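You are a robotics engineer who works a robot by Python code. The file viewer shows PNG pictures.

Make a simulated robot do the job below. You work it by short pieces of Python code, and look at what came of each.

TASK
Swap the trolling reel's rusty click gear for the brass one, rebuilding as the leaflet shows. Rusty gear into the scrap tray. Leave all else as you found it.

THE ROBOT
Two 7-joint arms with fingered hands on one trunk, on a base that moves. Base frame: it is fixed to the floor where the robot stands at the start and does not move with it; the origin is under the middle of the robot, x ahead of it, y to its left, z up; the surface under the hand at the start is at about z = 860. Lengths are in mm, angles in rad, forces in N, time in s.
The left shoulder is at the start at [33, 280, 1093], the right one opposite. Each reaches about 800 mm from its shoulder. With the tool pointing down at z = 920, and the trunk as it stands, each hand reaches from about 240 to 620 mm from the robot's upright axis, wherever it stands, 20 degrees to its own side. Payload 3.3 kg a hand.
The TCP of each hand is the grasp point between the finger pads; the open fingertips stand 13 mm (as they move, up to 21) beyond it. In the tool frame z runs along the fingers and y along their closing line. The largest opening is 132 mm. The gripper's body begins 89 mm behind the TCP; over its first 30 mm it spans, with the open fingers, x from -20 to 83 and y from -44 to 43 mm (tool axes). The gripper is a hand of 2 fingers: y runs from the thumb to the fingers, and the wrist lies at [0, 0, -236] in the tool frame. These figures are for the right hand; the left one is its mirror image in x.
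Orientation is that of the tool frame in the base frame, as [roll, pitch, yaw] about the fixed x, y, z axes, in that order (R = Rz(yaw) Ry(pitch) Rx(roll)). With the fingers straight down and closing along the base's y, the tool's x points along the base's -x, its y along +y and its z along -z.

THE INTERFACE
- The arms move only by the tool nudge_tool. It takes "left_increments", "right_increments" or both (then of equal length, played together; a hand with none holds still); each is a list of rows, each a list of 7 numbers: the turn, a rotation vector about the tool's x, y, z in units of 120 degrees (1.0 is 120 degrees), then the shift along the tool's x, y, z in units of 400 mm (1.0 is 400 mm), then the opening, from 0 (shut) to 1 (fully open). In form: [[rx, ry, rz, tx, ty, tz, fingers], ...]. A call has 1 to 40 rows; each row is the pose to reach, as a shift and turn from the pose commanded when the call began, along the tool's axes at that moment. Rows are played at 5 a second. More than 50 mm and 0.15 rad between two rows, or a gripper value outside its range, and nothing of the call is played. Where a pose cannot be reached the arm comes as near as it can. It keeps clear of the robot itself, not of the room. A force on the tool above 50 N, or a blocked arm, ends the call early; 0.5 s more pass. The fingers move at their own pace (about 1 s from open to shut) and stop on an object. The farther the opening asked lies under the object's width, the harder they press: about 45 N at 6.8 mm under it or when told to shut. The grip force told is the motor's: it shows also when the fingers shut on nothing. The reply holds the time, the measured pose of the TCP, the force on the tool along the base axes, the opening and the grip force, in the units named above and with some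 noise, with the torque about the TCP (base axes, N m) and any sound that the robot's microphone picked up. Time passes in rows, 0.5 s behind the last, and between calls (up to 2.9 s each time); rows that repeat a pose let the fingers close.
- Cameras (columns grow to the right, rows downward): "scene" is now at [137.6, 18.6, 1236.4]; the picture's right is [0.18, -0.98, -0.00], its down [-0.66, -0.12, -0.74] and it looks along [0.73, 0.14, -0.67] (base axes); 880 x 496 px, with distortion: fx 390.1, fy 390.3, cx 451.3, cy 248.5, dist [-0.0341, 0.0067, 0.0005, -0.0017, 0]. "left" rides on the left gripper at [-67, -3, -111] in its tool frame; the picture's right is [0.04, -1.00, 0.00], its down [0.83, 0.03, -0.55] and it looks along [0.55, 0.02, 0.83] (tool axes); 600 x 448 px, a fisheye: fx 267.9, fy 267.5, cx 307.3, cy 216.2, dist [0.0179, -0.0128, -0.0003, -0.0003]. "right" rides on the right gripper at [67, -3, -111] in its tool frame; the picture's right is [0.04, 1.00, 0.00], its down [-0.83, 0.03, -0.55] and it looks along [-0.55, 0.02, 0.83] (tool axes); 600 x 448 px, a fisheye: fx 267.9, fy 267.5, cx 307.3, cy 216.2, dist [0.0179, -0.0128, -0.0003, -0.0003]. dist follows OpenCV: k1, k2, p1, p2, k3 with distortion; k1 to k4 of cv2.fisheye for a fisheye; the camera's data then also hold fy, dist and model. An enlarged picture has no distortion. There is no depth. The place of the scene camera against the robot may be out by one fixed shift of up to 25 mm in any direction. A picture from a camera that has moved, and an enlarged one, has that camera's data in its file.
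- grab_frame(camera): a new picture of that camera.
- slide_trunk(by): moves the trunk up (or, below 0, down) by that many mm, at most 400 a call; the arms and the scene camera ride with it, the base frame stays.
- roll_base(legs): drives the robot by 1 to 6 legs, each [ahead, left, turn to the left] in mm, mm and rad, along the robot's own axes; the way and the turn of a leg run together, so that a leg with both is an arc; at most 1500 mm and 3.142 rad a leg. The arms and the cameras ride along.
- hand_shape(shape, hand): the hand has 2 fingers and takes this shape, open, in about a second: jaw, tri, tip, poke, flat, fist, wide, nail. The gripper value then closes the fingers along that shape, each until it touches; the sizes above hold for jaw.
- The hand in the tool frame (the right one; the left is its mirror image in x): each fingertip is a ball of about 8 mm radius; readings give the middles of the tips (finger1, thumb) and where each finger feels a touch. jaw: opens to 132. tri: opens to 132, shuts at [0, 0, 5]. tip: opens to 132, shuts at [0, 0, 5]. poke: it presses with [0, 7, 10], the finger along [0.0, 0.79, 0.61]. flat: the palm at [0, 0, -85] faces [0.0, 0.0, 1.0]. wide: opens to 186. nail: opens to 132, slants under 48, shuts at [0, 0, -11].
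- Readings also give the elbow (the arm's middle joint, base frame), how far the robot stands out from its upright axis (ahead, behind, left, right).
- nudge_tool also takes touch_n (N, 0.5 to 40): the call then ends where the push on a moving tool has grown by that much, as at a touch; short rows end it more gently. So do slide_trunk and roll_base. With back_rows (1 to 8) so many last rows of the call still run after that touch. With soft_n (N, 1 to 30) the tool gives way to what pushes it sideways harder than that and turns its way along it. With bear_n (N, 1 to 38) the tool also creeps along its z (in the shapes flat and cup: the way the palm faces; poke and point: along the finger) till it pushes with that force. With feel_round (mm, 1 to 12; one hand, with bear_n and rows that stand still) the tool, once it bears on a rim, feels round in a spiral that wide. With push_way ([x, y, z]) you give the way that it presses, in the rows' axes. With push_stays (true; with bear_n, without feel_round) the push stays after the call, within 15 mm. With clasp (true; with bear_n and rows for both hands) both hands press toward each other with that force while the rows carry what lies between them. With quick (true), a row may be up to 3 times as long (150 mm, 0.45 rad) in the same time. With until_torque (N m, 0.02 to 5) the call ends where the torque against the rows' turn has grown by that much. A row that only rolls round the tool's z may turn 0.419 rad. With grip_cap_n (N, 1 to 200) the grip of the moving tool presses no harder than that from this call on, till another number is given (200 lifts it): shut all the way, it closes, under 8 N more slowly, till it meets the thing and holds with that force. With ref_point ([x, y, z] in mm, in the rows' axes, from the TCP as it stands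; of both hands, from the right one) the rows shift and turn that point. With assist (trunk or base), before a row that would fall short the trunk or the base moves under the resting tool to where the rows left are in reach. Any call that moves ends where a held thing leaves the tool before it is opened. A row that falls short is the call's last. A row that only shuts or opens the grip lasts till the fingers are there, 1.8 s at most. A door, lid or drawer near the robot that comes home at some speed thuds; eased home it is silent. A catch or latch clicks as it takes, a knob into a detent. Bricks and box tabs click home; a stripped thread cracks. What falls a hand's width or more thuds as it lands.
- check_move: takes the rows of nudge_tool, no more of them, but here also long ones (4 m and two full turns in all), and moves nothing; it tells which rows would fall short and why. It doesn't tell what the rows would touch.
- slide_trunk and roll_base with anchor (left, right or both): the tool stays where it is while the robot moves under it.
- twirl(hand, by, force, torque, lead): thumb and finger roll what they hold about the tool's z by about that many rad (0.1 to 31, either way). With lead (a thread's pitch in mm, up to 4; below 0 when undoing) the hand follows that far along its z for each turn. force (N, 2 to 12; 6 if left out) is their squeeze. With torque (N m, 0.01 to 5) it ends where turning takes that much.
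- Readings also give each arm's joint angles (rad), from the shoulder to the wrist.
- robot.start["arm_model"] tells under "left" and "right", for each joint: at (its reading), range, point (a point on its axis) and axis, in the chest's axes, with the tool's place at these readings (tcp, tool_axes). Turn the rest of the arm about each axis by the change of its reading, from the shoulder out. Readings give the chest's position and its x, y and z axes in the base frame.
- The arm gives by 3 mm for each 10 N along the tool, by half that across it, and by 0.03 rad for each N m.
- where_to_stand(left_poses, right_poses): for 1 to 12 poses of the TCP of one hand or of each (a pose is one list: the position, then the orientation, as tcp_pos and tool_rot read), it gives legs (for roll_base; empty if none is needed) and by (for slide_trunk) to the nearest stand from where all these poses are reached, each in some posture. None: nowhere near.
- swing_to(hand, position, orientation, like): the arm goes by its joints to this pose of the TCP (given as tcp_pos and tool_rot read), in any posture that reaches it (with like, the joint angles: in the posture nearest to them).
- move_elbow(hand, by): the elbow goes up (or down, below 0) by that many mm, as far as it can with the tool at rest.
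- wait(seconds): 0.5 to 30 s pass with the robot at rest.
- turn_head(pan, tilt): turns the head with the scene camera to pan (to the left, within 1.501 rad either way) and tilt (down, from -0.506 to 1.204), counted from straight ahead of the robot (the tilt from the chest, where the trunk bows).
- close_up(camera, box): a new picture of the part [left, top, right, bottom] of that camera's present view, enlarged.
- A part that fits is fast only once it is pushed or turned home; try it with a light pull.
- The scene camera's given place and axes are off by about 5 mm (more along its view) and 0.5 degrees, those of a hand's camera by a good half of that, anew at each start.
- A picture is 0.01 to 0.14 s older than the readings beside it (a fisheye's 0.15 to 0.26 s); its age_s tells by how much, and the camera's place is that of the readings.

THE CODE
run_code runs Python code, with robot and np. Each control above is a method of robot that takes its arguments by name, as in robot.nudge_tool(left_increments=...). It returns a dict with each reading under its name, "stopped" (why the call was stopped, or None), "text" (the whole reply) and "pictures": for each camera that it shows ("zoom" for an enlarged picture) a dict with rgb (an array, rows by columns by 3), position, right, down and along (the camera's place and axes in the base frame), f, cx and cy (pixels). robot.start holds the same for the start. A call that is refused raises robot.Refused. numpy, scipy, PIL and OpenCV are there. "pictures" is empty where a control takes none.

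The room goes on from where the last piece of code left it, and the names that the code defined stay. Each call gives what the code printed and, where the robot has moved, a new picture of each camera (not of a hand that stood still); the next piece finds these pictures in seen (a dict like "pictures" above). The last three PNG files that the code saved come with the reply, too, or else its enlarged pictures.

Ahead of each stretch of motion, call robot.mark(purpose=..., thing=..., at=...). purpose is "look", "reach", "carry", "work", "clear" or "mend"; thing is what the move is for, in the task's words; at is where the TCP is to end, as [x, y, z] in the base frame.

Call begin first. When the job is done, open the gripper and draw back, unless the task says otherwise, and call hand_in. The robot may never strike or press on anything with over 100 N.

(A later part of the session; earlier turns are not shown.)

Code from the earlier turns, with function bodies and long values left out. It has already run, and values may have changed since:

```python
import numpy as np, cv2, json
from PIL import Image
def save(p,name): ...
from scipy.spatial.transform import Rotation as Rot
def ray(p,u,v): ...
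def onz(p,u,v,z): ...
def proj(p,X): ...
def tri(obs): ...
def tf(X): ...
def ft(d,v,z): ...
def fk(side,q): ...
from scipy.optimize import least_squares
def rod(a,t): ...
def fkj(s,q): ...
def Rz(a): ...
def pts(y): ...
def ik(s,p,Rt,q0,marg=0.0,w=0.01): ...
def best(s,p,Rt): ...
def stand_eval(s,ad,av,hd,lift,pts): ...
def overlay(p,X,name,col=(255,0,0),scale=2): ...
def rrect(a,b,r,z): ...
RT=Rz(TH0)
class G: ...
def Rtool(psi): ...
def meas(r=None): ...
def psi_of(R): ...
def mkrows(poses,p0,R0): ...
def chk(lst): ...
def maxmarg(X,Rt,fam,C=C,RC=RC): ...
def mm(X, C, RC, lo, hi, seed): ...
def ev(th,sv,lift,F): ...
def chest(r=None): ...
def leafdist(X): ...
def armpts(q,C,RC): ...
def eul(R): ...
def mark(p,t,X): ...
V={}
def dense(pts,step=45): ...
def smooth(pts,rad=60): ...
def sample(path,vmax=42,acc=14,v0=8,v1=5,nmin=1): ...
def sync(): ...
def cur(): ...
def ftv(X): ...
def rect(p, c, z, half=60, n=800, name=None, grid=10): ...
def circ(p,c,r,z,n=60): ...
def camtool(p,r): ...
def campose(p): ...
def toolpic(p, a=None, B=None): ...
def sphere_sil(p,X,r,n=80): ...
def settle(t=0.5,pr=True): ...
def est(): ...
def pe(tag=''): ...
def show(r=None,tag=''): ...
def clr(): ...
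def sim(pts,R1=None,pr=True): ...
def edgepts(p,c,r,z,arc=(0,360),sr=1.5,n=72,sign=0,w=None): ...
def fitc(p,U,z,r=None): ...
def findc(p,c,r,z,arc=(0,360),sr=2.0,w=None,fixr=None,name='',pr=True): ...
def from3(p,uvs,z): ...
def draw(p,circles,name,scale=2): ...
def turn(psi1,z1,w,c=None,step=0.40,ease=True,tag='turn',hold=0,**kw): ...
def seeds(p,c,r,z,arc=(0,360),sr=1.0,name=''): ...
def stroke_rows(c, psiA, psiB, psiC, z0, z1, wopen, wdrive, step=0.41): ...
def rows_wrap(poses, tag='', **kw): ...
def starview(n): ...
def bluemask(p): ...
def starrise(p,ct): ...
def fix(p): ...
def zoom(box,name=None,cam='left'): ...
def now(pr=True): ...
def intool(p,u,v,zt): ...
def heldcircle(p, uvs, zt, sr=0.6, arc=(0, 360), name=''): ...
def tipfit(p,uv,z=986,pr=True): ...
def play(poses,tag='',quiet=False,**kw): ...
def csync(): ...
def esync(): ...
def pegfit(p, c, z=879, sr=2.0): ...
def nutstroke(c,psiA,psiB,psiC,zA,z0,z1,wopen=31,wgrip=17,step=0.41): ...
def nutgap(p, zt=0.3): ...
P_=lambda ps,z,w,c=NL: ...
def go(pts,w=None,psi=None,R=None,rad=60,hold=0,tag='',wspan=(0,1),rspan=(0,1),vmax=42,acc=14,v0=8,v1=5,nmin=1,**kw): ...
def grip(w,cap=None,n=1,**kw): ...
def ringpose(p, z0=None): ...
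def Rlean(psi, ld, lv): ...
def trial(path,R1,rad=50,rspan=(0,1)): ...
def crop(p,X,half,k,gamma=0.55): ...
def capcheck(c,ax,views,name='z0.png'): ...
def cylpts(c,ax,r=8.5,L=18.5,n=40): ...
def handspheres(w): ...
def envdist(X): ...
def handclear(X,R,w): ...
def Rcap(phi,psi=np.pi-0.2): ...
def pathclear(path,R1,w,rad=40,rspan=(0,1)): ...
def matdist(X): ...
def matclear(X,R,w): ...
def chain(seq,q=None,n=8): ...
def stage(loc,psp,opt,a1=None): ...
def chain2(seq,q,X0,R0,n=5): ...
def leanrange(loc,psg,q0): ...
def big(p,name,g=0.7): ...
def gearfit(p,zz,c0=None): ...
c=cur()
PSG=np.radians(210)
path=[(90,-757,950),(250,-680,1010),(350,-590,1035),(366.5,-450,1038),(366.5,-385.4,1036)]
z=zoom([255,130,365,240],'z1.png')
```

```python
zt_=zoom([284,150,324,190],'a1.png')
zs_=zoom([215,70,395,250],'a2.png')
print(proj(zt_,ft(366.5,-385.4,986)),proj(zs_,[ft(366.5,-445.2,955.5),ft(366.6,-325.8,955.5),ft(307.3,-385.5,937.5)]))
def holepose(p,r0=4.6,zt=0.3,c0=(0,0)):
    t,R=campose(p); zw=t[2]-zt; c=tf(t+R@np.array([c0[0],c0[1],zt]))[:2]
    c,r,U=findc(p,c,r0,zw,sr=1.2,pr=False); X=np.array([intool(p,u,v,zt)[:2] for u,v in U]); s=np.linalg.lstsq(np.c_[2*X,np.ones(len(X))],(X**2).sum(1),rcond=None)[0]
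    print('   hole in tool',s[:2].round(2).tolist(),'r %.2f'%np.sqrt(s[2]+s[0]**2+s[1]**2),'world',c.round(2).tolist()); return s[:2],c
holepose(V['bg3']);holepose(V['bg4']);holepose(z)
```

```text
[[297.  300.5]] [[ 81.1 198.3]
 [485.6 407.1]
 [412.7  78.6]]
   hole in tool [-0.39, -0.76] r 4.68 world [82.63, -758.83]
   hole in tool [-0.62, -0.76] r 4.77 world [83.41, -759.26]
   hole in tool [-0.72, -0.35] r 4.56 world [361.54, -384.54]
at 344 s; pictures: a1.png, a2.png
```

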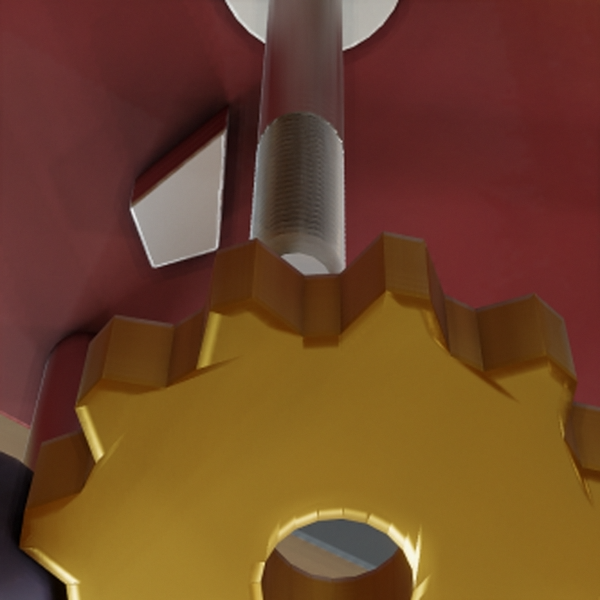

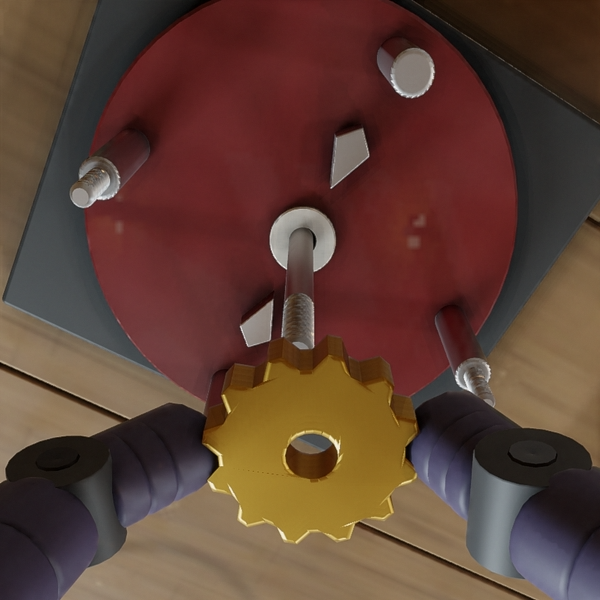

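```python
t,R=campose(zt_); dz=1037.2-986
xy=intool(zt_,297,284,dz)[:2]; print('tip in tool',xy)
HG=np.array([-0.6,-0.6]); Rm=est()[1]; d=RT.T@Rm@np.array([*(xy-HG),dz]); print('shift',d)
c=cur(); tgt=np.array([c[0]+d[0],c[1]+d[1],c[2]-(1037.2-998.5)])
r=go([(tgt[0],tgt[1],1015),tgt],rad=15,vmax=12,acc=4,v0=5,v1=2)
settle(); z=zoom([280,170,340,230],'z1.png'); V['bg6']=z; print(proj(z,ft(366.5,-385.4,986))); holepose(z)
```

```text
tip in tool [1.8 2.8]
shift [  3.9  -1.7 -51.2]
 t345.5 tcp [ 366.  -387.5  999.7] psi -2.607 lean 0.001 -0.002 F [-1.1  0.6 -1. ] M [-0.04, 0.01, 0.0] w 33.5 gf 5.8
   > left_touch: [[0.5, 17.9, 4.0], [-0.4, -18.3, 4.6]]
 t346.0 tcp [ 366.1 -387.7  999.8] psi -2.609 lean 0.001 -0.002 F [-0.4 -0.1 -0.8] M [-0.0, 0.01, -0.01] w 33.5 gf 5.1
   > left_touch: [[-0.3, 17.9, 4.7], [-0.5, -17.9, 4.9]]
   cam-tcp [ 366.8 -385.7  998.6] psi -2.6077 lean 0.0008 0.0005 cmd [ 370.4 -387.1  997.3]
[[286.7 240.2]]
   hole in tool [-0.63, -0.4] r 4.54 world [366.05, -385.7]
at 346 s; pictures: scene, left, z1.png
```

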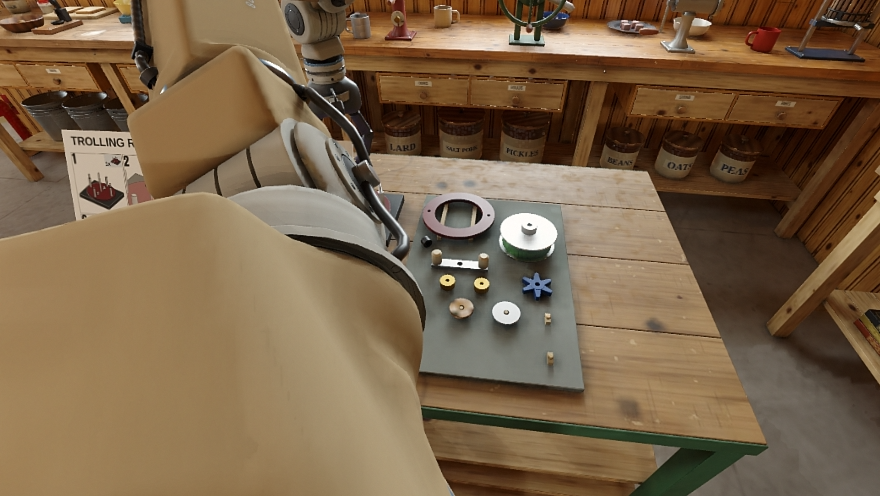

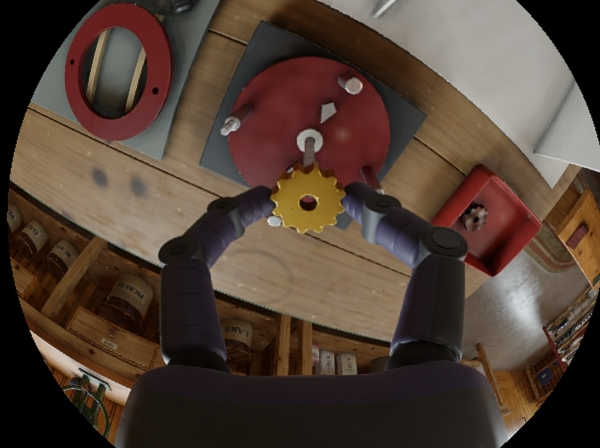

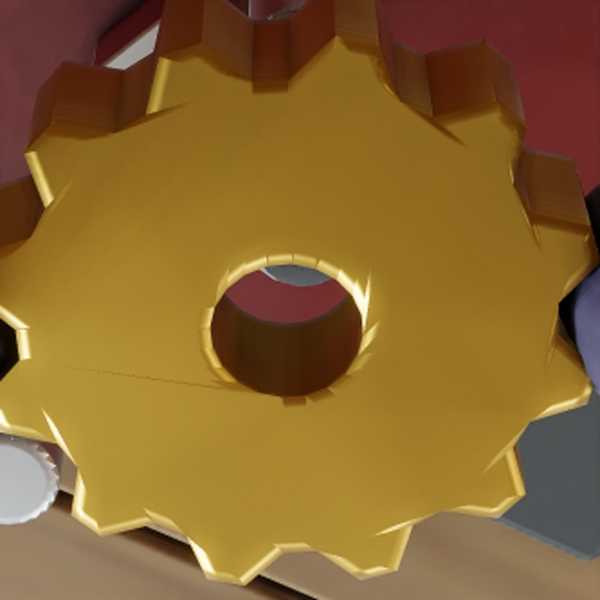

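```python
U=np.array([(262,272),(275,281),(290,286),(305,287),(320,284),(333,278)],float)
for dz in (12.6,13.2,13.8):
    X=np.array([intool(z,u,v,dz+1.0)[:2] for u,v in U]); s=least_squares(lambda c:np.linalg.norm(X-c,axis=1)-3.95,X.mean(0)-[3,0]); print(dz,s.x,s.fun.round(2))
zz=zoom([296,190,320,214],'z1.png')
```

```text
12.6 [-0.  -1.4] [-0.1  0.   0.1  0.1 -0.  -0.1]
13.2 [ 0.3 -1.4] [-0.1  0.   0.1  0.1 -0.  -0.1]
13.8 [ 0.6 -1.4] [-0.1  0.   0.   0.1 -0.  -0.1]
at 346 s; pictures: z1.png
```

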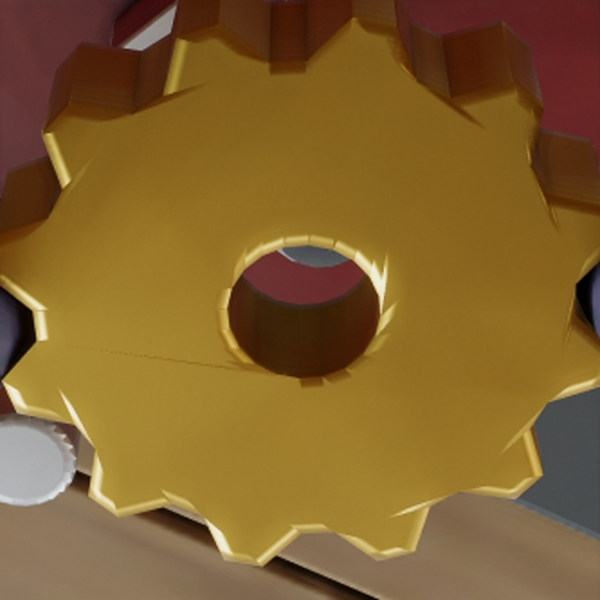

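```python
def tshift(dx,dy): return (RT.T@G.cmd[1]@np.array([dx,dy,0]))*[1,1,0]
c=cur()+tshift(0.7,-0.95)
r=go([c+[0,0,-1.5],c+[0,0,-16]],rad=1,vmax=2.2,acc=1,v0=1.2,v1=2,touch_n=2)
settle(); z=zoom([265,155,355,245],'z1.png')
```

```text
t348.0 tcp [ 367.7 -384.7  983.2] psi -2.607 lean 0.001 -0.002 F [-0.1 -0.2 -0.5] M [0.0, 0.03, 0.0] w 33.5 gf 5.0
   > left_touch: [[0.8, 17.9, 5.4], [-0.4, -17.3, 4.7]]
 t348.5 tcp [ 367.7 -384.7  983.1] psi -2.609 lean 0.001 -0.002 F [-0.1  0.4 -0.3] M [-0.02, -0.0, 0.02] w 33.5 gf 4.7
   > left_touch: [[0.4, 18.1, 5.0], [-0.4, -17.6, 4.3]]
   cam-tcp [ 367.  -384.2  982.1] psi -2.6088 lean -0.0001 0.0011 cmd [ 370.5 -386.   981.3]
at 348 s; pictures: scene, left, z1.png
```

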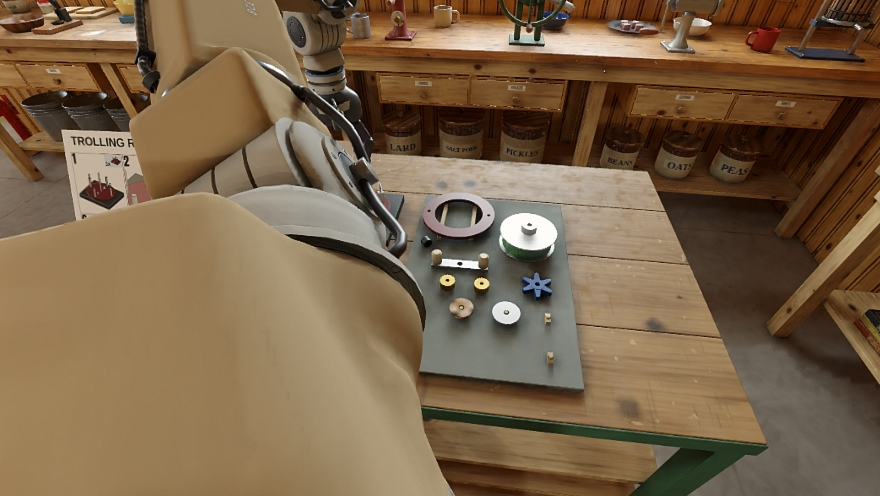

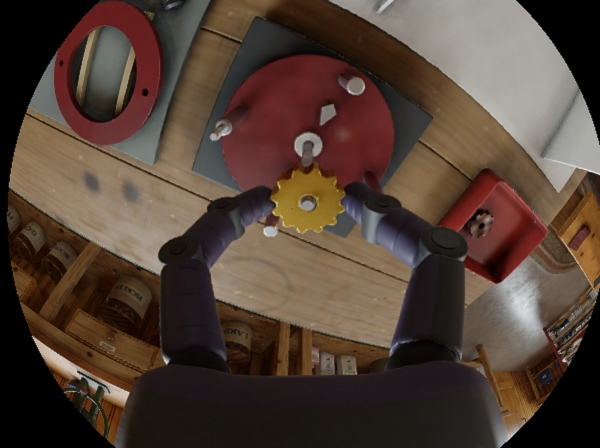

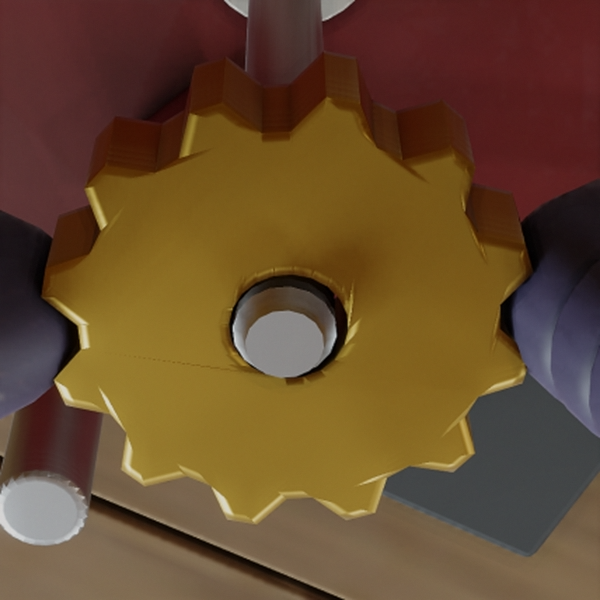

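```python
print(handclear((366.5,-385.4,905),G.cmd[1],34),handclear((366.5,-385.4,905),G.cmd[1],46))
c=cur()
r=go([(c[0],c[1],910)],vmax=5,acc=2,v0=3,v1=2,touch_n=3)
if not r['stopped']: r=go([(c[0],c[1],901)],vmax=1.5,acc=2,v0=1.5,v1=1.5,touch_n=2)
settle(); z=zoom([245,125,375,255],'z1.png'); V['bg7']=z
```

```text
{'sheet': 102.7, 'foot': 94.9, 'plate': 11.5, 'red': 1.5, 'pillar': 1.0, 'fin': 85.1} {'sheet': 102.7, 'foot': 92.1, 'plate': 11.5, 'red': 1.5, 'pillar': 1.0, 'fin': 85.1}
 t351.9 tcp [ 367.4 -385.2  911. ] psi -2.609 lean 0.001 -0.002 F [ 0.3 -0.   0.2] M [-0.01, -0.01, 0.04] w 33.3 gf 4.7
   > left_touch: [[-0.5, 18.3, 4.5], [-0.1, -17.9, 5.4]]
 t354.1 tcp [ 367.6 -385.6  904.8] psi -2.609 lean 0.001 -0.002 F [ 1.3 -0.5  0.1] M [-0.03, -0.01, 0.02] w 33.3 gf 5.1
   > left_touch: [[-0.4, 18.5, 4.7], [0.3, -18.1, 5.4]]
   > stopped in row 7 (left hand): the force on the tool changed by as much as was asked; the commanded pose now lies on the row's line, as far along as the tool got
 t354.6 tcp [ 367.6 -385.5  904.9] psi -2.609 lean 0.001 -0.002 F [ 0.9 -0.6 -0.5] M [-0.02, 0.03, -0.02] w 33.2 gf 4.9
   > left_touch: [[0.4, 18.2, 4.8], [0.3, -17.8, 5.2]]
   cam-tcp [ 366.6 -384.4  902.6] psi -2.6071 lean 0.0007 0.0004 cmd [ 367.6 -385.6  904.8]
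at 355 s; pictures: scene, left, z1.png
```

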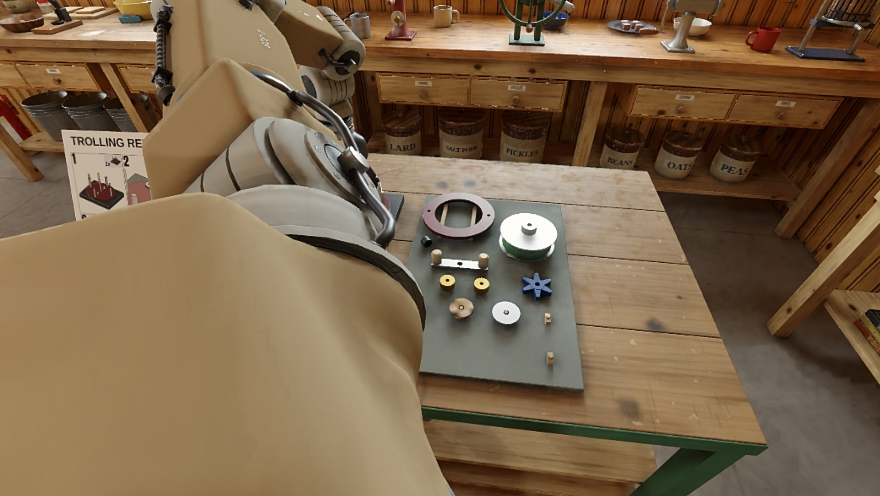

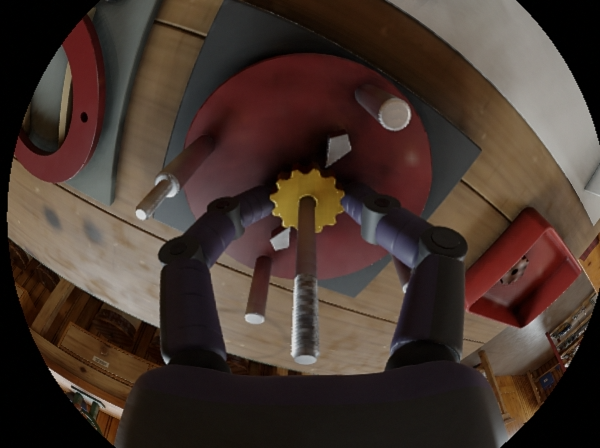

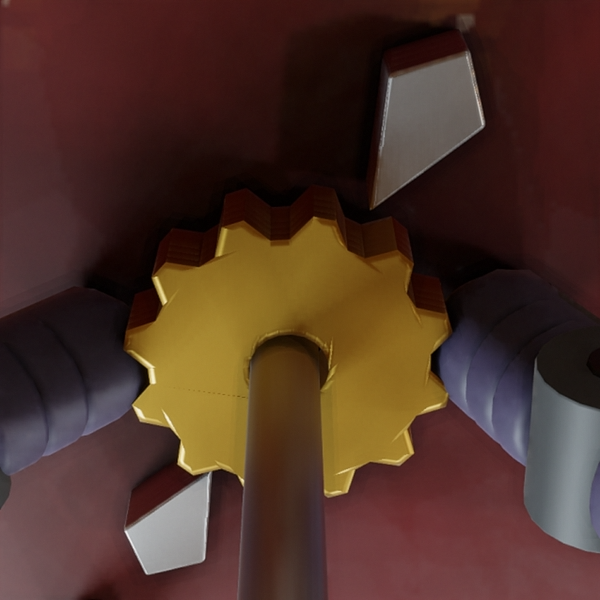

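```python
mark('clear','brass gear',(366.5,-385.4,1015))
c=cur(); r=play([(ft(*c),G.cmd[1],w/132) for w in (36,40,44)],'open')
settle(); z=zoom([245,125,375,255],'z1.png'); V['bg8']=z; holepose(V['bg7']); holepose(z)
pf=G.pic; o,d=ray(toolpic(pf),305,358); s=(-0.6-o[0])/d[0]; print('spindle tip in tool',o+s*d)
```

```text
open t355.9 tcp [ 368.  -385.7  904.6] psi -2.607 lean 0.001 -0.002 F [ 0.5 -0.3  0.3] M [-0.03, 0.0, 0.01] w 44.5 gf 0.1
   > left_touch: [[0.5, 29.7, 13.8], [-0.1, -33.3, 14.3]]
 t356.4 tcp [ 367.9 -385.7  905. ] psi -2.607 lean 0.001 -0.002 F [0.  0.3 1.2] M [-0.07, -0.02, 0.05] w 44.1 gf 0.1
   > left_touch: [[-0.4, 29.8, 14.8], -]
   cam-tcp [ 367.  -384.6  902.7] psi -2.6068 lean 0.0010 0.0005 cmd [ 367.6 -385.6  904.8]
   hole in tool [-0.32, 0.12] r 4.79 world [366.27, -384.71]
   hole in tool [0.05, 0.06] r 4.61 world [367.02, -384.66]
spindle tip in tool [ -0.6   0.6 -80.5]
at 356 s; pictures: scene, left, z1.png
```

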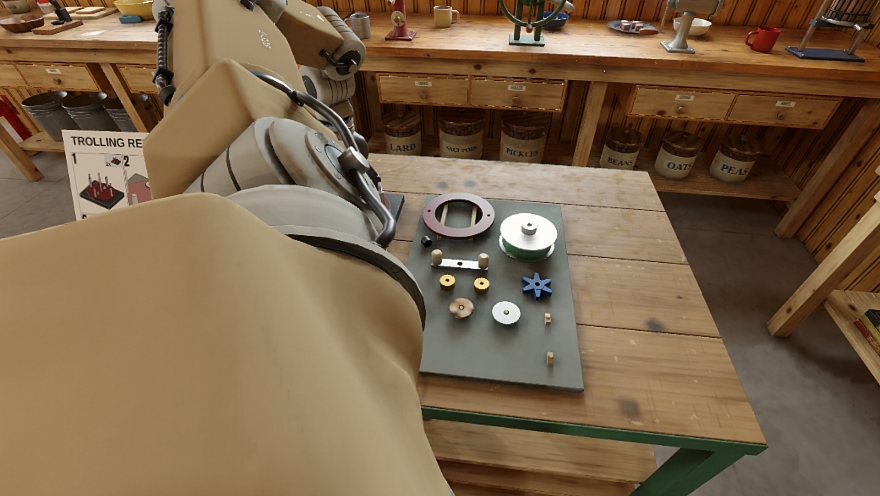

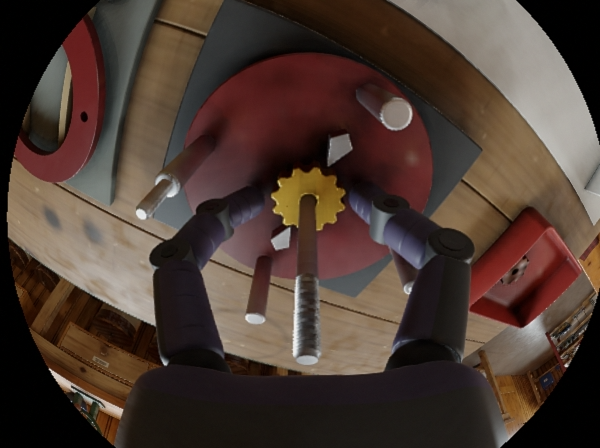

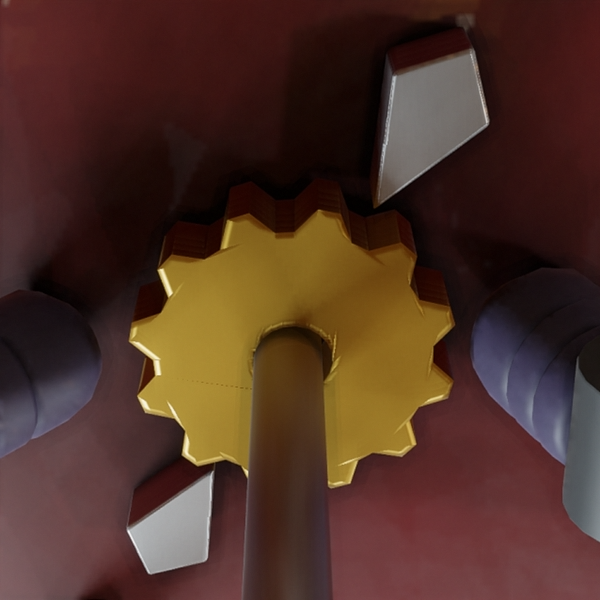

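```python
mark('reach','spool',(325.7,-728.8,887))
c=cur(); PSS=1.25*np.pi
path=[(366.5,-385.2,1022),(352,-590,1018),(326,-729,975),(326,-729,925)]
pathclear(path,Rtool(PSS),44,rad=22,rspan=(0.4,0.8)); trial(path,Rtool(PSS),rad=22,rspan=(0.4,0.8))
r=go(path,psi=PSS,w=118,rad=[18,60,40],rspan=(0.42,0.8),wspan=(0.42,0.8),v0=4,acc=10); clr(); settle()
z=zoom([170,40,450,320],'z1.png'); V['sp1']=z
```

```text
{'sheet': (66.8, [362.0, -445.0, 1021.0]), 'foot': (97.3, [368.0, -386.0, 915.0]), 'plate': (21.2, [368.0, -386.0, 915.0]), 'red': (11.2, [368.0, -386.0, 915.0]), 'pillar': (9.9, [368.0, -386.0, 915.0]), 'fin': (88.9, [368.0, -386.0, 915.0])}
every row is in reach
   sim min clearance 142 max err 0.0 min margin 0.17
 t360.8 tcp [ 329.5 -728.6  925.6] psi -2.352 lean 0.000 0.001 F [ 0.4 -0.7 -0.6] M [0.03, -0.0, -0.02] w 116.1 gf 0.0
   leaflet clearance upper/fore/wrist/hand [212, 221, 280, 277] elbow [ 201. -577. 1318.] q [-0.857, 2.192, 0.271, 1.41, -0.925, 0.48, 2.279]
 t361.3 tcp [ 329.6 -728.5  925.5] psi -2.352 lean 0.000 0.001 F [ 0.2  0.1 -0.1] M [0.01, 0.01, -0.01] w 116.1 gf 0.1
   cam-tcp [ 328.4 -727.9  924.4] psi -2.3505 lean -0.0014 0.0051 cmd [ 326. -729.  925.]
at 361 s; pictures: scene, left, z1.png
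```

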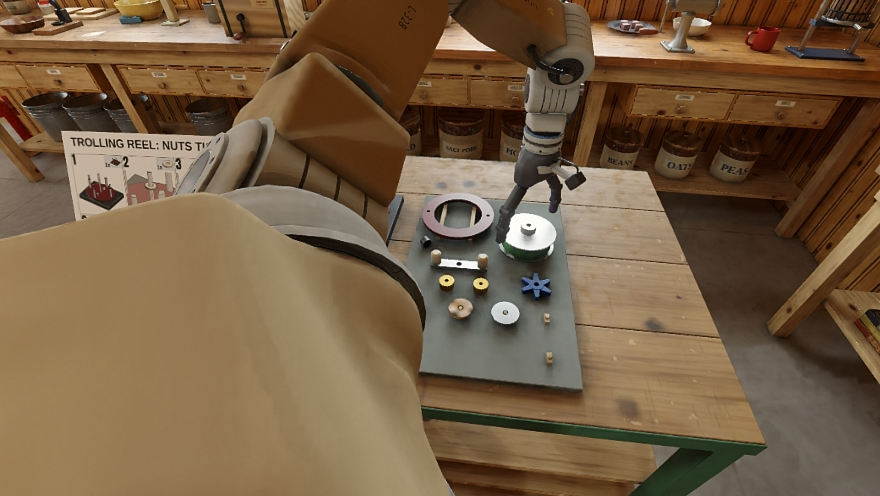

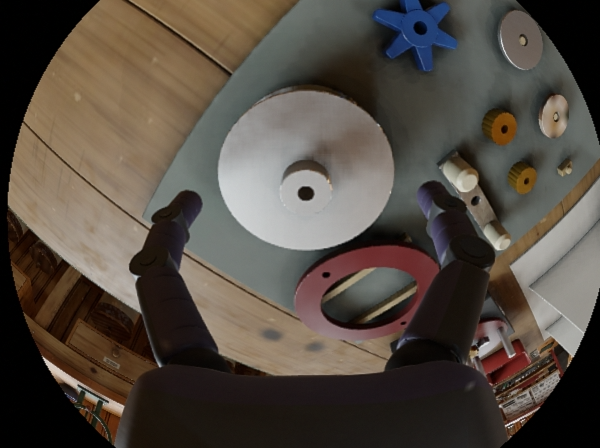

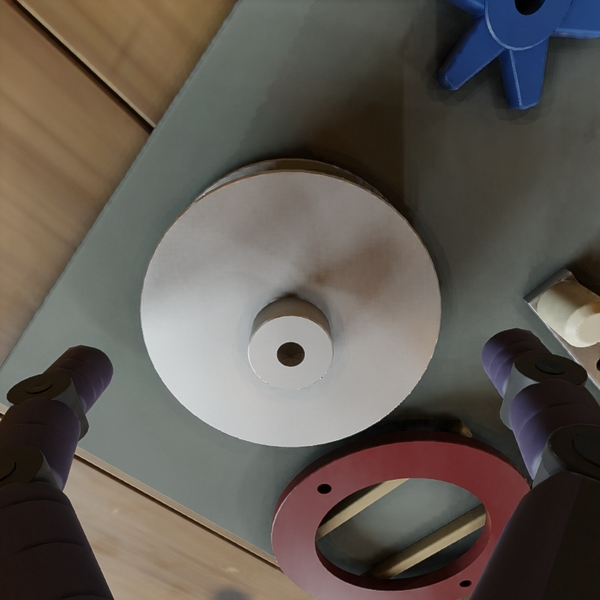

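```python
c1,r1=from3(z,[(141,300),(441,300),(290,446)],897.5); c1,r1,U=findc(z,c1,r1,897.5,sr=1.2,name='flange')
c2,r2=from3(z,[(277,354),(305,354),(291,366)],911.5); c2,r2,U=findc(z,c2,r2,911.5,sr=1.0,name='bore')
c3,r3=from3(z,[(248,352),(333,352),(291,316)],911.5); c3,r3,U=findc(z,c3,r3,911.5,sr=1.0,name='hub')
print(tf(campose(z)[0])); pe()
big(V['spool_grip'],'a1.png',1.0); big(V['spool_mat'],'a2.png',1.0)
```

```text
circle flange z 897.5 c [329.21, -728.1] r 52.53 res 0.11 n 72
   circle bore z 911.5 c [329.47, -728.04] r 4.60 res 0.05 n 72
   circle hub z 911.5 c [329.64, -728.14] r 13.88 res 0.12 n 62
[ 328.4 -727.9  924.4]
   est  [ 329.  -728.2  924.9] psi -2.351 lean -0.001 0.003 cmd [ 326. -729.  925.] tips [[-0.7, 66.2, 4.8], [-0.1, -68.2, 5.1]]
at 361 s; pictures: a1.png, a2.png
```

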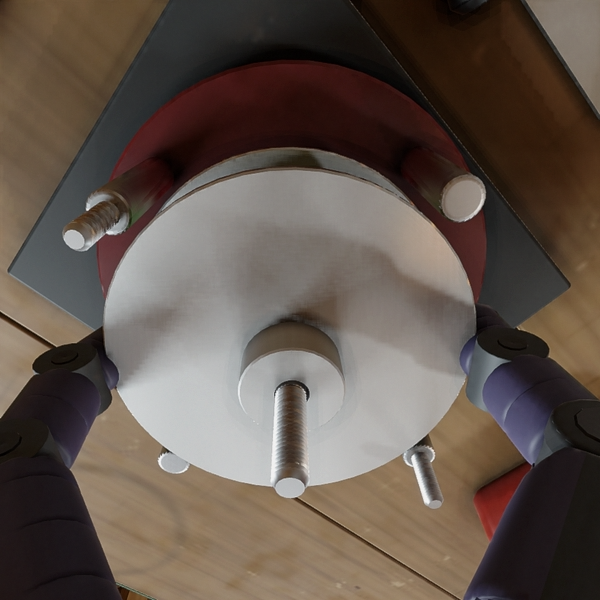

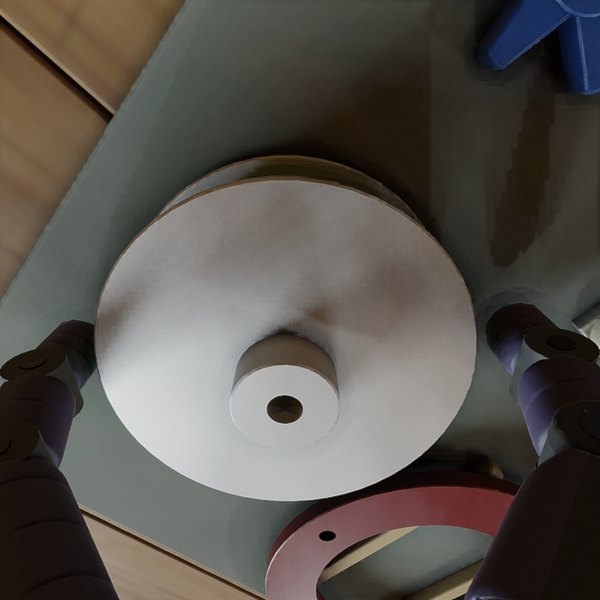

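```python
pm=V['spool_mat']; print(tf(campose(pm)[0]))
for zz in (895,897.5,900,902):
    a=findc(z,c1,52,zz,sr=2.0,pr=False); cb,rb=from3(pm,[(97,335),(474,340),(290,500)],zz); b=findc(pm,cb,rb,zz,sr=1.2,pr=False)
    print(zz,a[0].round(1),round(a[1],2),b[0].round(1),round(b[1],2))
for l in G.log:
    if 'spool' in l[0]: print(l[0],l[1])
print([ (i,l[0],l[1].round(1).tolist()) for i,l in enumerate(G.log)][-32:])
```

```text
[ 325.2 -728.8  887.2]
895 [ 330.1 -727.3] 53.47 [ 330.4 -727. ] 53.88
897.5 [ 329.2 -728.1] 52.54 [ 329.1 -728.1] 52.6
900 [ 328.3 -728.9] 51.6 [ 327.8 -729.3] 51.34
902 [ 327.6 -729.6] 50.86 [ 326.8 -730.2] 50.33
[(84, '', [366.8, -385.5, 985.0]), (85, '', [366.3, -384.2, 926.0]), (86, 'grip', [366.3, -384.2, 926.0]), (87, '', [366.3, -384.2, 934.0]), (88, '', [365.9, -383.8, 1026.0]), (89, '', [322.0, -728.0, 912.0]), (90, '', [322.0, -728.0, 884.0]), (91, 'open', [326.8, -730.1, 887.1]), (92, '', [366.8, -385.5, 955.0]), (93, '', [366.1, -386.2, 905.5]), (94, 'grip', [366.1, -386.2, 905.5]), (95, '', [366.1, -386.2, 1008.0]), (96, '', [357.0, -168.0, 940.0]), (97, '', [352.0, -160.0, 899.0]), (98, 'grip', [352.0, -160.0, 899.0]), (99, '', [268.0, -414.0, 925.0]), (100, '', [262.8, -408.0, 877.0]), (101, 'grip', [262.8, -408.0, 877.0]), (102, '', [301.0, -538.0, 893.0]), (103, '', [301.0, -538.0, 883.0]), (104, 'open', [302.4, -538.3, 883.6]), (105, '', [86.0, -759.0, 908.0]), (106, '', [81.5, -758.3, 886.0]), (107, 'grip', [82.5, -758.5, 884.7]), (108, '', [82.5, -758.5, 912.0]), (109, '', [366.5, -385.4, 1036.0]), (110, '', [370.4, -387.1, 997.3]), (111, '', [370.5, -386.0, 981.3]), (112, '', [370.5, -386.0, 910.0]), (113, '', [370.5, -386.0, 901.0]), (114, 'open', [367.6, -385.6, 904.8]), (115, '', [326.0, -729.0, 925.0])]
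at 361 s; pictures: none, as the robot has not moved
```

```python
c=cur()+[0.7,-0.2,0]; c[2]=cur()[2]-(924.9-887.0)
r=go([(c[0],c[1],905),c],rad=10,vmax=7,acc=3,v0=4,v1=2,touch_n=3)
settle(); z=zoom([160,40,460,340],'z1.png'); V['sp2']=z
c1,r1,U=findc(z,(329.2,-728.1),52.5,897.5,sr=2.5,name='flange'); print(tf(campose(z)[0]))
```

```text
t363.2 tcp [ 329.7 -727.8  887.6] psi -2.352 lean 0.000 0.001 F [ 0.7  0.3 -0.7] M [-0.03, -0.03, -0.01] w 116.1 gf 0.1
 t363.7 tcp [ 329.5 -727.9  887.6] psi -2.352 lean 0.000 0.001 F [ 0.2  0.3 -0.5] M [-0.01, -0.0, -0.04] w 116.1 gf 0.0
   cam-tcp [ 329.4 -728.4  887.3] psi -2.3514 lean -0.0018 0.0048 cmd [ 326.7 -729.2  887.1]
   circle flange z 897.5 c [329.45, -728.15] r 52.93 res 0.15 n 72
[ 329.4 -728.4  887.3]
at 364 s; pictures: scene, left, z1.png
```

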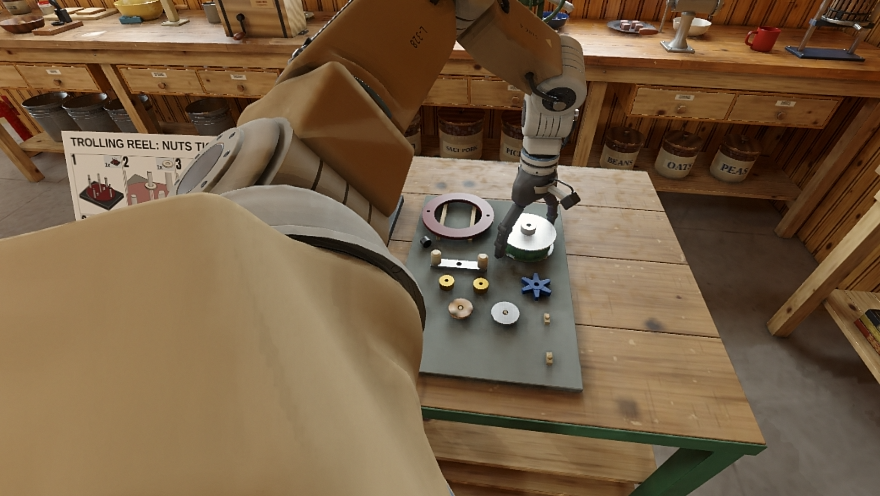

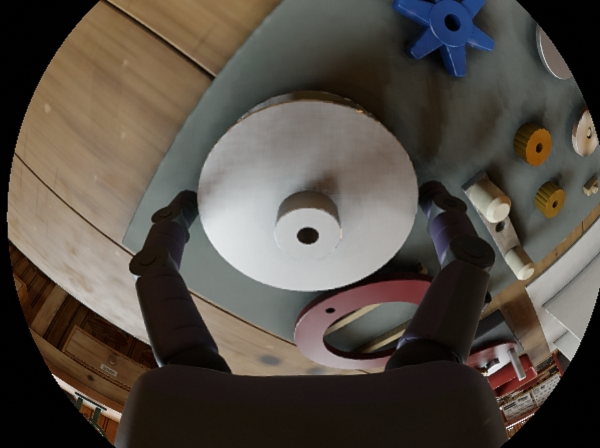

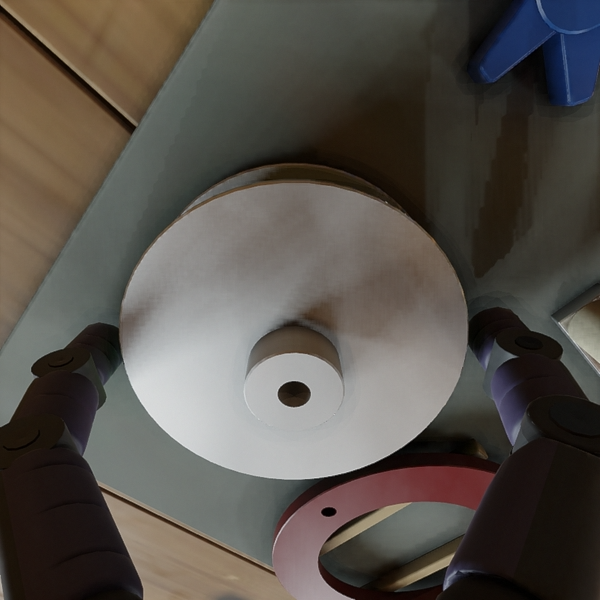

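```python
r=grip(84,cap=20,n=3)
zg=zoom([160,40,460,340],'a1.png'); V['sp3']=zg
mark('carry','spool',(366.5,-385.4,924))
c=cur(); r=go([(c[0],c[1],912)],vmax=8,acc=2.5,v0=2,v1=6); settle()
z=zoom([160,40,460,340],'z1.png'); V['sp4']=z
def spoolpose(p,zf=-10):
    t,R=campose(p); q=toolpic(p); o=q['position']; out=[]
    sets=[]
    for r0,dz,sr in ((52.6,0,2.5),(13.85,-14,1.5),(4.6,-14,1.2)):
        c0=tf(t)[:2] if not sets else sets[0][3]
        c,r,U=findc(p,c0,r0,t[2]-zf-dz,sr=sr,pr=False,arc=(0,360)); sets.append((np.array([ray(q,u,v)[1] for u,v in U]),r0,dz,c))
    def f(x):
        n=np.array([x[3],x[4],1.]); n/=np.linalg.norm(n); res=[]
        for rays,r0,dz,_ in sets:
            c=x[:3]+n*dz; X=o+rays*(((c-o)@n)/(rays@n))[:,None]; res+=list(np.linalg.norm(X-c,axis=1)-r0)
        return np.array(res)
    s=least_squares(f,[0,0,zf,0,0],loss='soft_l1',f_scale=0.1); x=s.x; n=np.array([x[3],x[4],1.])
    print('   spool flange centre',x[:3].round(2).tolist(),'tilt',x[3:].round(4).tolist(),'bottom',(x[:3]+28*n).round(2).tolist(),'res %.2f'%np.median(abs(s.fun))); return x
for k in ('sp2','sp3','sp4'): spoolpose(V[k])
```

```text
grip t365.3 tcp [ 329.5 -727.6  887.4] psi -2.350 lean 0.005 0.000 F [-0.3  0.3  0.1] M [-0.13, -0.11, 0.02] w 86.9 gf 20.3
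   > left_touch: [[-1.7, 46.7, 3.3], [1.9, -49.5, -11.4]]
 t366.8 tcp [ 329.7 -729.6  911.5] psi -2.350 lean -0.001 0.001 F [-0.4  1.1 -4.6] M [0.02, 0.01, -0.03] w 86.9 gf 19.9
   > left_touch: [[-1.4, 46.8, 2.4], [1.2, -50.0, -12.2]]
 t367.3 tcp [ 329.5 -729.8  911.4] psi -2.350 lean -0.001 0.001 F [ 0.2  0.1 -4.7] M [0.01, 0.0, -0.02] w 86.9 gf 19.6
   > left_touch: [[-1.2, 47.0, 2.1], [1.0, -49.4, -12.0]]
   cam-tcp [ 329.4 -727.9  911.2] psi -2.3508 lean -0.0002 0.0043 cmd [ 326.7 -729.2  912. ]
   spool flange centre [-0.08, -0.05, -11.09] tilt [-0.0099, 0.0017] bottom [-0.36, -0.0, 16.91] res 0.08
   spool flange centre [0.1, 0.6, -11.77] tilt [-0.0126, -0.0125] bottom [-0.26, 0.25, 16.23] res 0.09
   spool flange centre [0.06, 0.67, -11.23] tilt [0.004, -0.0156] bottom [0.17, 0.24, 16.77] res 0.08
at 367 s; pictures: scene, left, a1.png, z1.png
```

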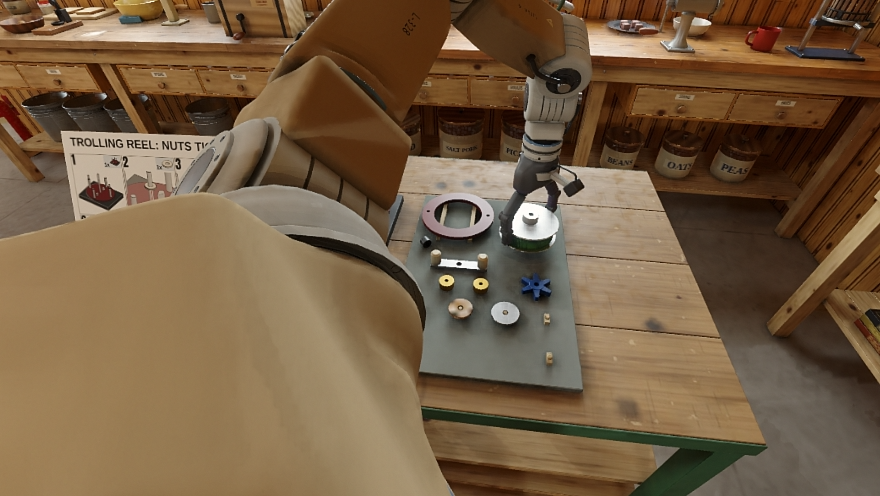

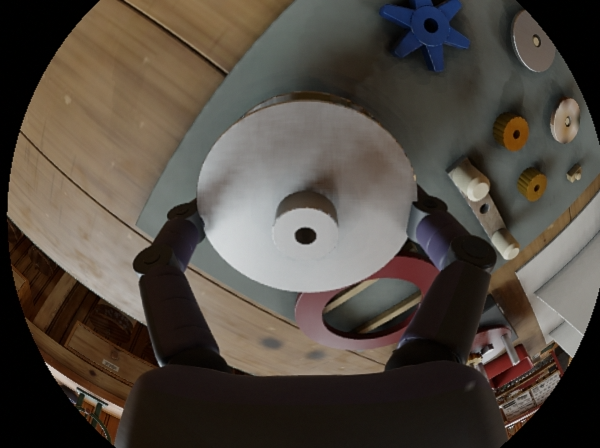

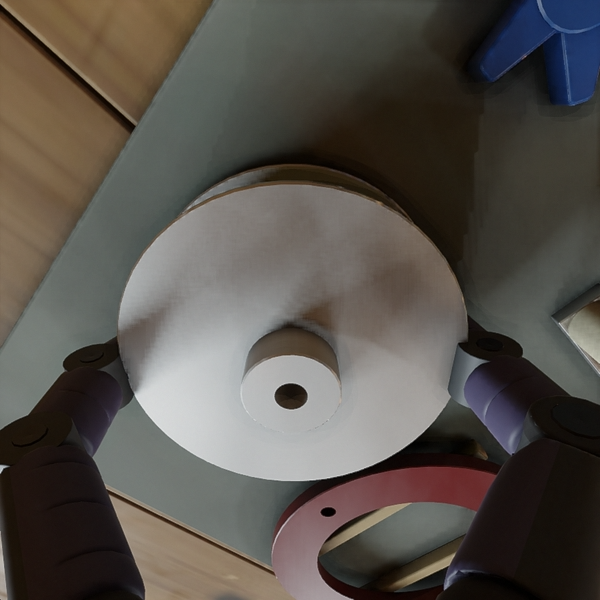

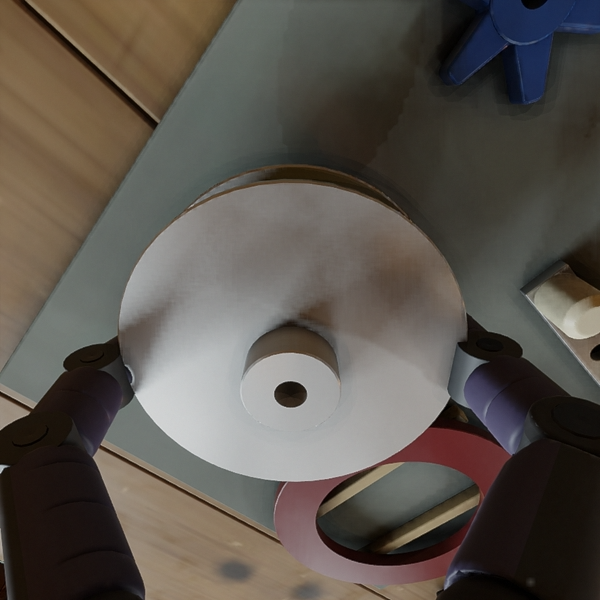

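```python
FR={'S':((366.5,-385.4,986),2.87),'A':((366.5,-445.2,955.5),2.2),'B':((366.6,-325.8,955.5),2.2),'P':((307.3,-385.5,937.5),4.9),'Q':((425,-385.5,937.5),4.9)}
def feat(p,k,uv=None,sr=None):
    X,r=FR[k]; c=np.array(X[:2]) if uv is None else tf(onz(p,*uv,X[2]))[:2]
    c,r,U=findc(p,c,r,X[2],sr=sr or 0.55,pr=False); return proj(p,ft(c[0],c[1],X[2]))[0],r,U
OB=[(V['F2'],{'S':(286,508),'A':(80,273),'B':(433,551),'P':(454,238),'Q':(166,515)}),
    (zs_,{'A':(80,195),'P':(412,73)}),
    (V['spool_grip'],{'S':(289,487),'A':(74,238),'B':(435,504),'P':(464,198)})]
tiles=[]; OBS=[]
for p,d in OB:
    o={}
    for k,uv in d.items():
        q,r_,U=feat(p,k,uv); o[k]=q; print(k,uv,q,round(r_,2),tf(onz(p,*q,FR[k][0][2])))
        im=p['rgb'].copy(); x0,y0=int(q[0])-30,int(q[1])-30; t=cv2.resize(im[y0:y0+60,x0:x0+60],(240,240),interpolation=cv2.INTER_CUBIC)
        for u,v in U: cv2.circle(t,(int((u-x0+.5)*4),int((v-y0+.5)*4)),1,(0,255,0),-1)
        tiles.append(t)
    OBS.append((p,o))
while len(tiles)%4: tiles.append(np.zeros((240,240,3),np.uint8))
Image.fromarray(np.vstack([np.hstack(tiles[i:i+4]) for i in range(0,len(tiles),4)])).save('a1.png')
big(V['F1'],'a2.png',1.0)
```

```text
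S (286, 508) [284.  508.8] 2.95 [ 366.  -385.7  986. ]
A (80, 273) [ 79.5 274.4] 2.08 [ 367.1 -445.   955.5]
B (433, 551) [432.6 551.5] 1.98 [ 366.7 -325.2  955.5]
P (454, 238) [453.8 237.8] 5.33 [ 306.8 -386.   937.5]
Q (166, 515) [166.  514.9] 5.14 [ 424.9 -385.7  937.5]
A (80, 195) [ 80.2 197.8] 2.28 [ 366.5 -445.4  955.5]
P (412, 73) [412.2  72.9] 5.35 [ 306.3 -386.3  937.5]
S (289, 487) [289.5 487.7] 2.83 [ 364.4 -387.5  986. ]
A (74, 238) [ 73.5 239.2] 1.98 [ 366.1 -445.4  955.5]
B (435, 504) [434.2 504. ] 1.97 [ 365.7 -327.3  955.5]
P (464, 198) [462.7 197.9] 5.11 [ 306.5 -387.3  937.5]
at 367 s; pictures: a1.png, a2.png
```

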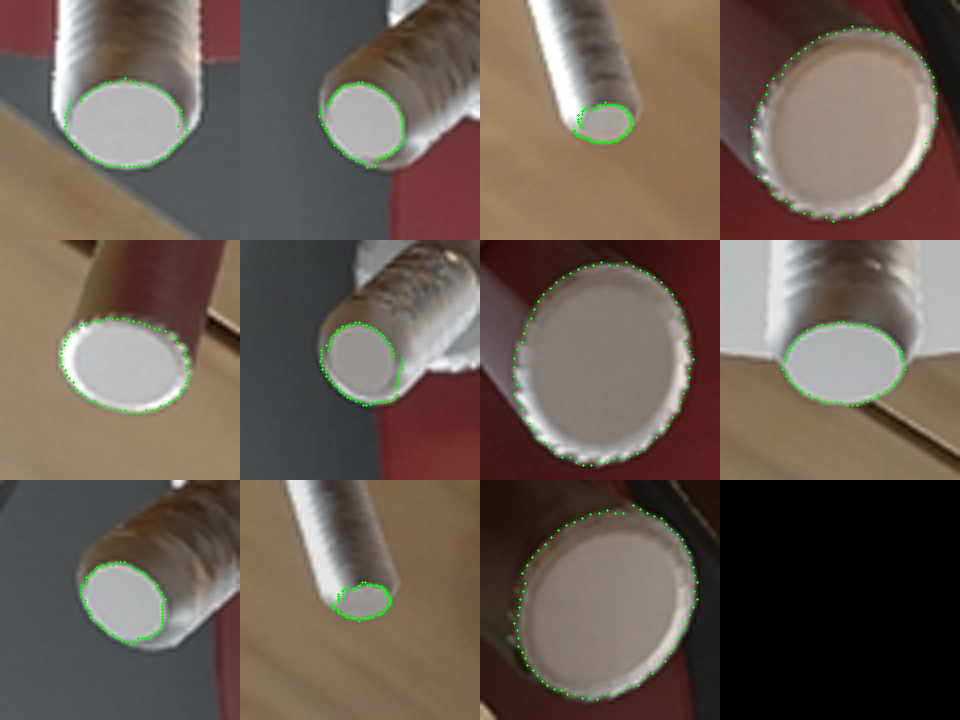

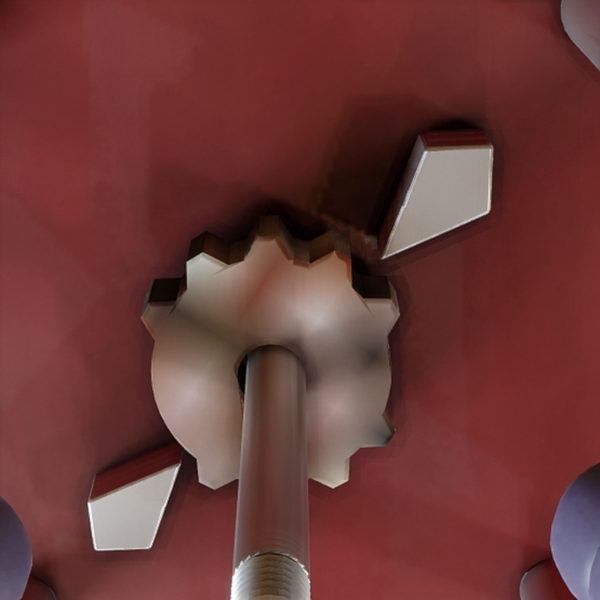

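```python
def frame_pts(x):
    rs,rp,zs,zp,yw=x; D=np.array([np.cos(yw),np.sin(yw),0]); Vv=np.array([-np.sin(yw),np.cos(yw),0]); c=np.array([366.5,-385.4,0])
    return {'S':c+[0,0,986],'A':c-rs*Vv+[0,0,zs],'B':c+rs*Vv+[0,0,zs],'P':c-rp*D+[0,0,zp],'Q':c+rp*D+[0,0,zp]}
def moved(p,y):
    q=dict(p); Rr=Rot.from_rotvec(RT@y[3:6]).as_matrix(); q['position']=p['position']+RT@y[:3]
    for k in ('right','down','along'): q[k]=Rr@np.array(p[k])
    return q
OBS[1][1]['A']=np.array([80.0,196.8])
def fb(x):
    F=frame_pts(x[:5]); res=[]
    for i,(p,o) in enumerate(OBS):
        y=x[5+6*i:11+6*i]; q=moved(p,y)
        for k,uv in o.items(): res+=list((proj(q,ft(*F[k]))[0]-uv)/0.6)
        res+=list(y[:3]/1.0)+list(y[3:]/0.003)
    return np.array(res)
s=least_squares(fb,np.r_[59.7,59,955.5,937.5,0,np.zeros(6*len(OBS))],x_scale=np.r_[1,1,1,1,.01,np.tile([1,1,1,.003,.003,.003],len(OBS))]); print(s.x[:5].round(3).tolist(),np.round(s.x[5:].reshape(-1,6),4).tolist(),s.fun.round(1))
FP=frame_pts(s.x[:5])
def locate(p,o,pr=True):
    # camera (and TCP) place against the frame's features; returns TCP pos (frame coordinates) and rotation
    def f(y):
        q=moved(p,y); res=[]
        for k,uv in o.items(): res+=list((proj(q,ft(*FP[k]))[0]-uv)/0.6)
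        return np.r_[res,y[:3]/1.5,y[3:]/0.002]
    s=least_squares(f,np.zeros(6),x_scale=[1,1,1,.003,.003,.003]); q=moved(p,s.x); t,R=campose(q)
    if pr: print('   located tcp',tf(t).round(2).tolist(),'shift',s.x.round(3).tolist(),'res',s.fun[:-6].round(1))
    return tf(t),R,q
path=[(330,-726,965),(345,-620,1020),(366.5,-480,1030),(366.5,-385.4,1026),(366.5,-385.4,1010)]
trial(path,Rtool(PSS),rad=40); pathclear(path,Rtool(PSS),87,rad=40)
```

```text
[59.18, 59.4, 957.211, 937.017, 0.002] [[0.2631, 0.1103, 0.2069, 0.0011, -0.0002, -0.0006], [0.5755, 0.5226, 0.1433, 0.0007, -0.001, 0.0011], [0.5753, 0.6278, 1.4965, 0.0025, -0.0011, -0.0003]] [-0.4  0.2  0.5 -0.   0.4  0.  -0.1 -0.2 -0.5 -0.   0.3  0.1  0.2  0.4
 -0.1 -0.2  0.1  0.2 -0.  -0.1  0.6  0.5  0.1  0.2 -0.3  0.4 -0.2  0.1
  0.  -0.3  0.5  0.1 -0.1  0.3  0.6  0.6  1.5  0.8 -0.4 -0.1]
every row is in reach
   sim min clearance 154 max err 0.0 min margin 0.2
{'sheet': (79.5, [366.0, -385.0, 1010.0]), 'foot': (149.6, [366.0, -385.0, 1010.0]), 'plate': (116.5, [366.0, -385.0, 1010.0]), 'red': (106.5, [366.0, -385.0, 1010.0]), 'pillar': (39.7, [366.0, -418.0, 1027.0]), 'fin': (122.9, [366.0, -418.0, 1027.0])}
at 367 s; pictures: scene
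```

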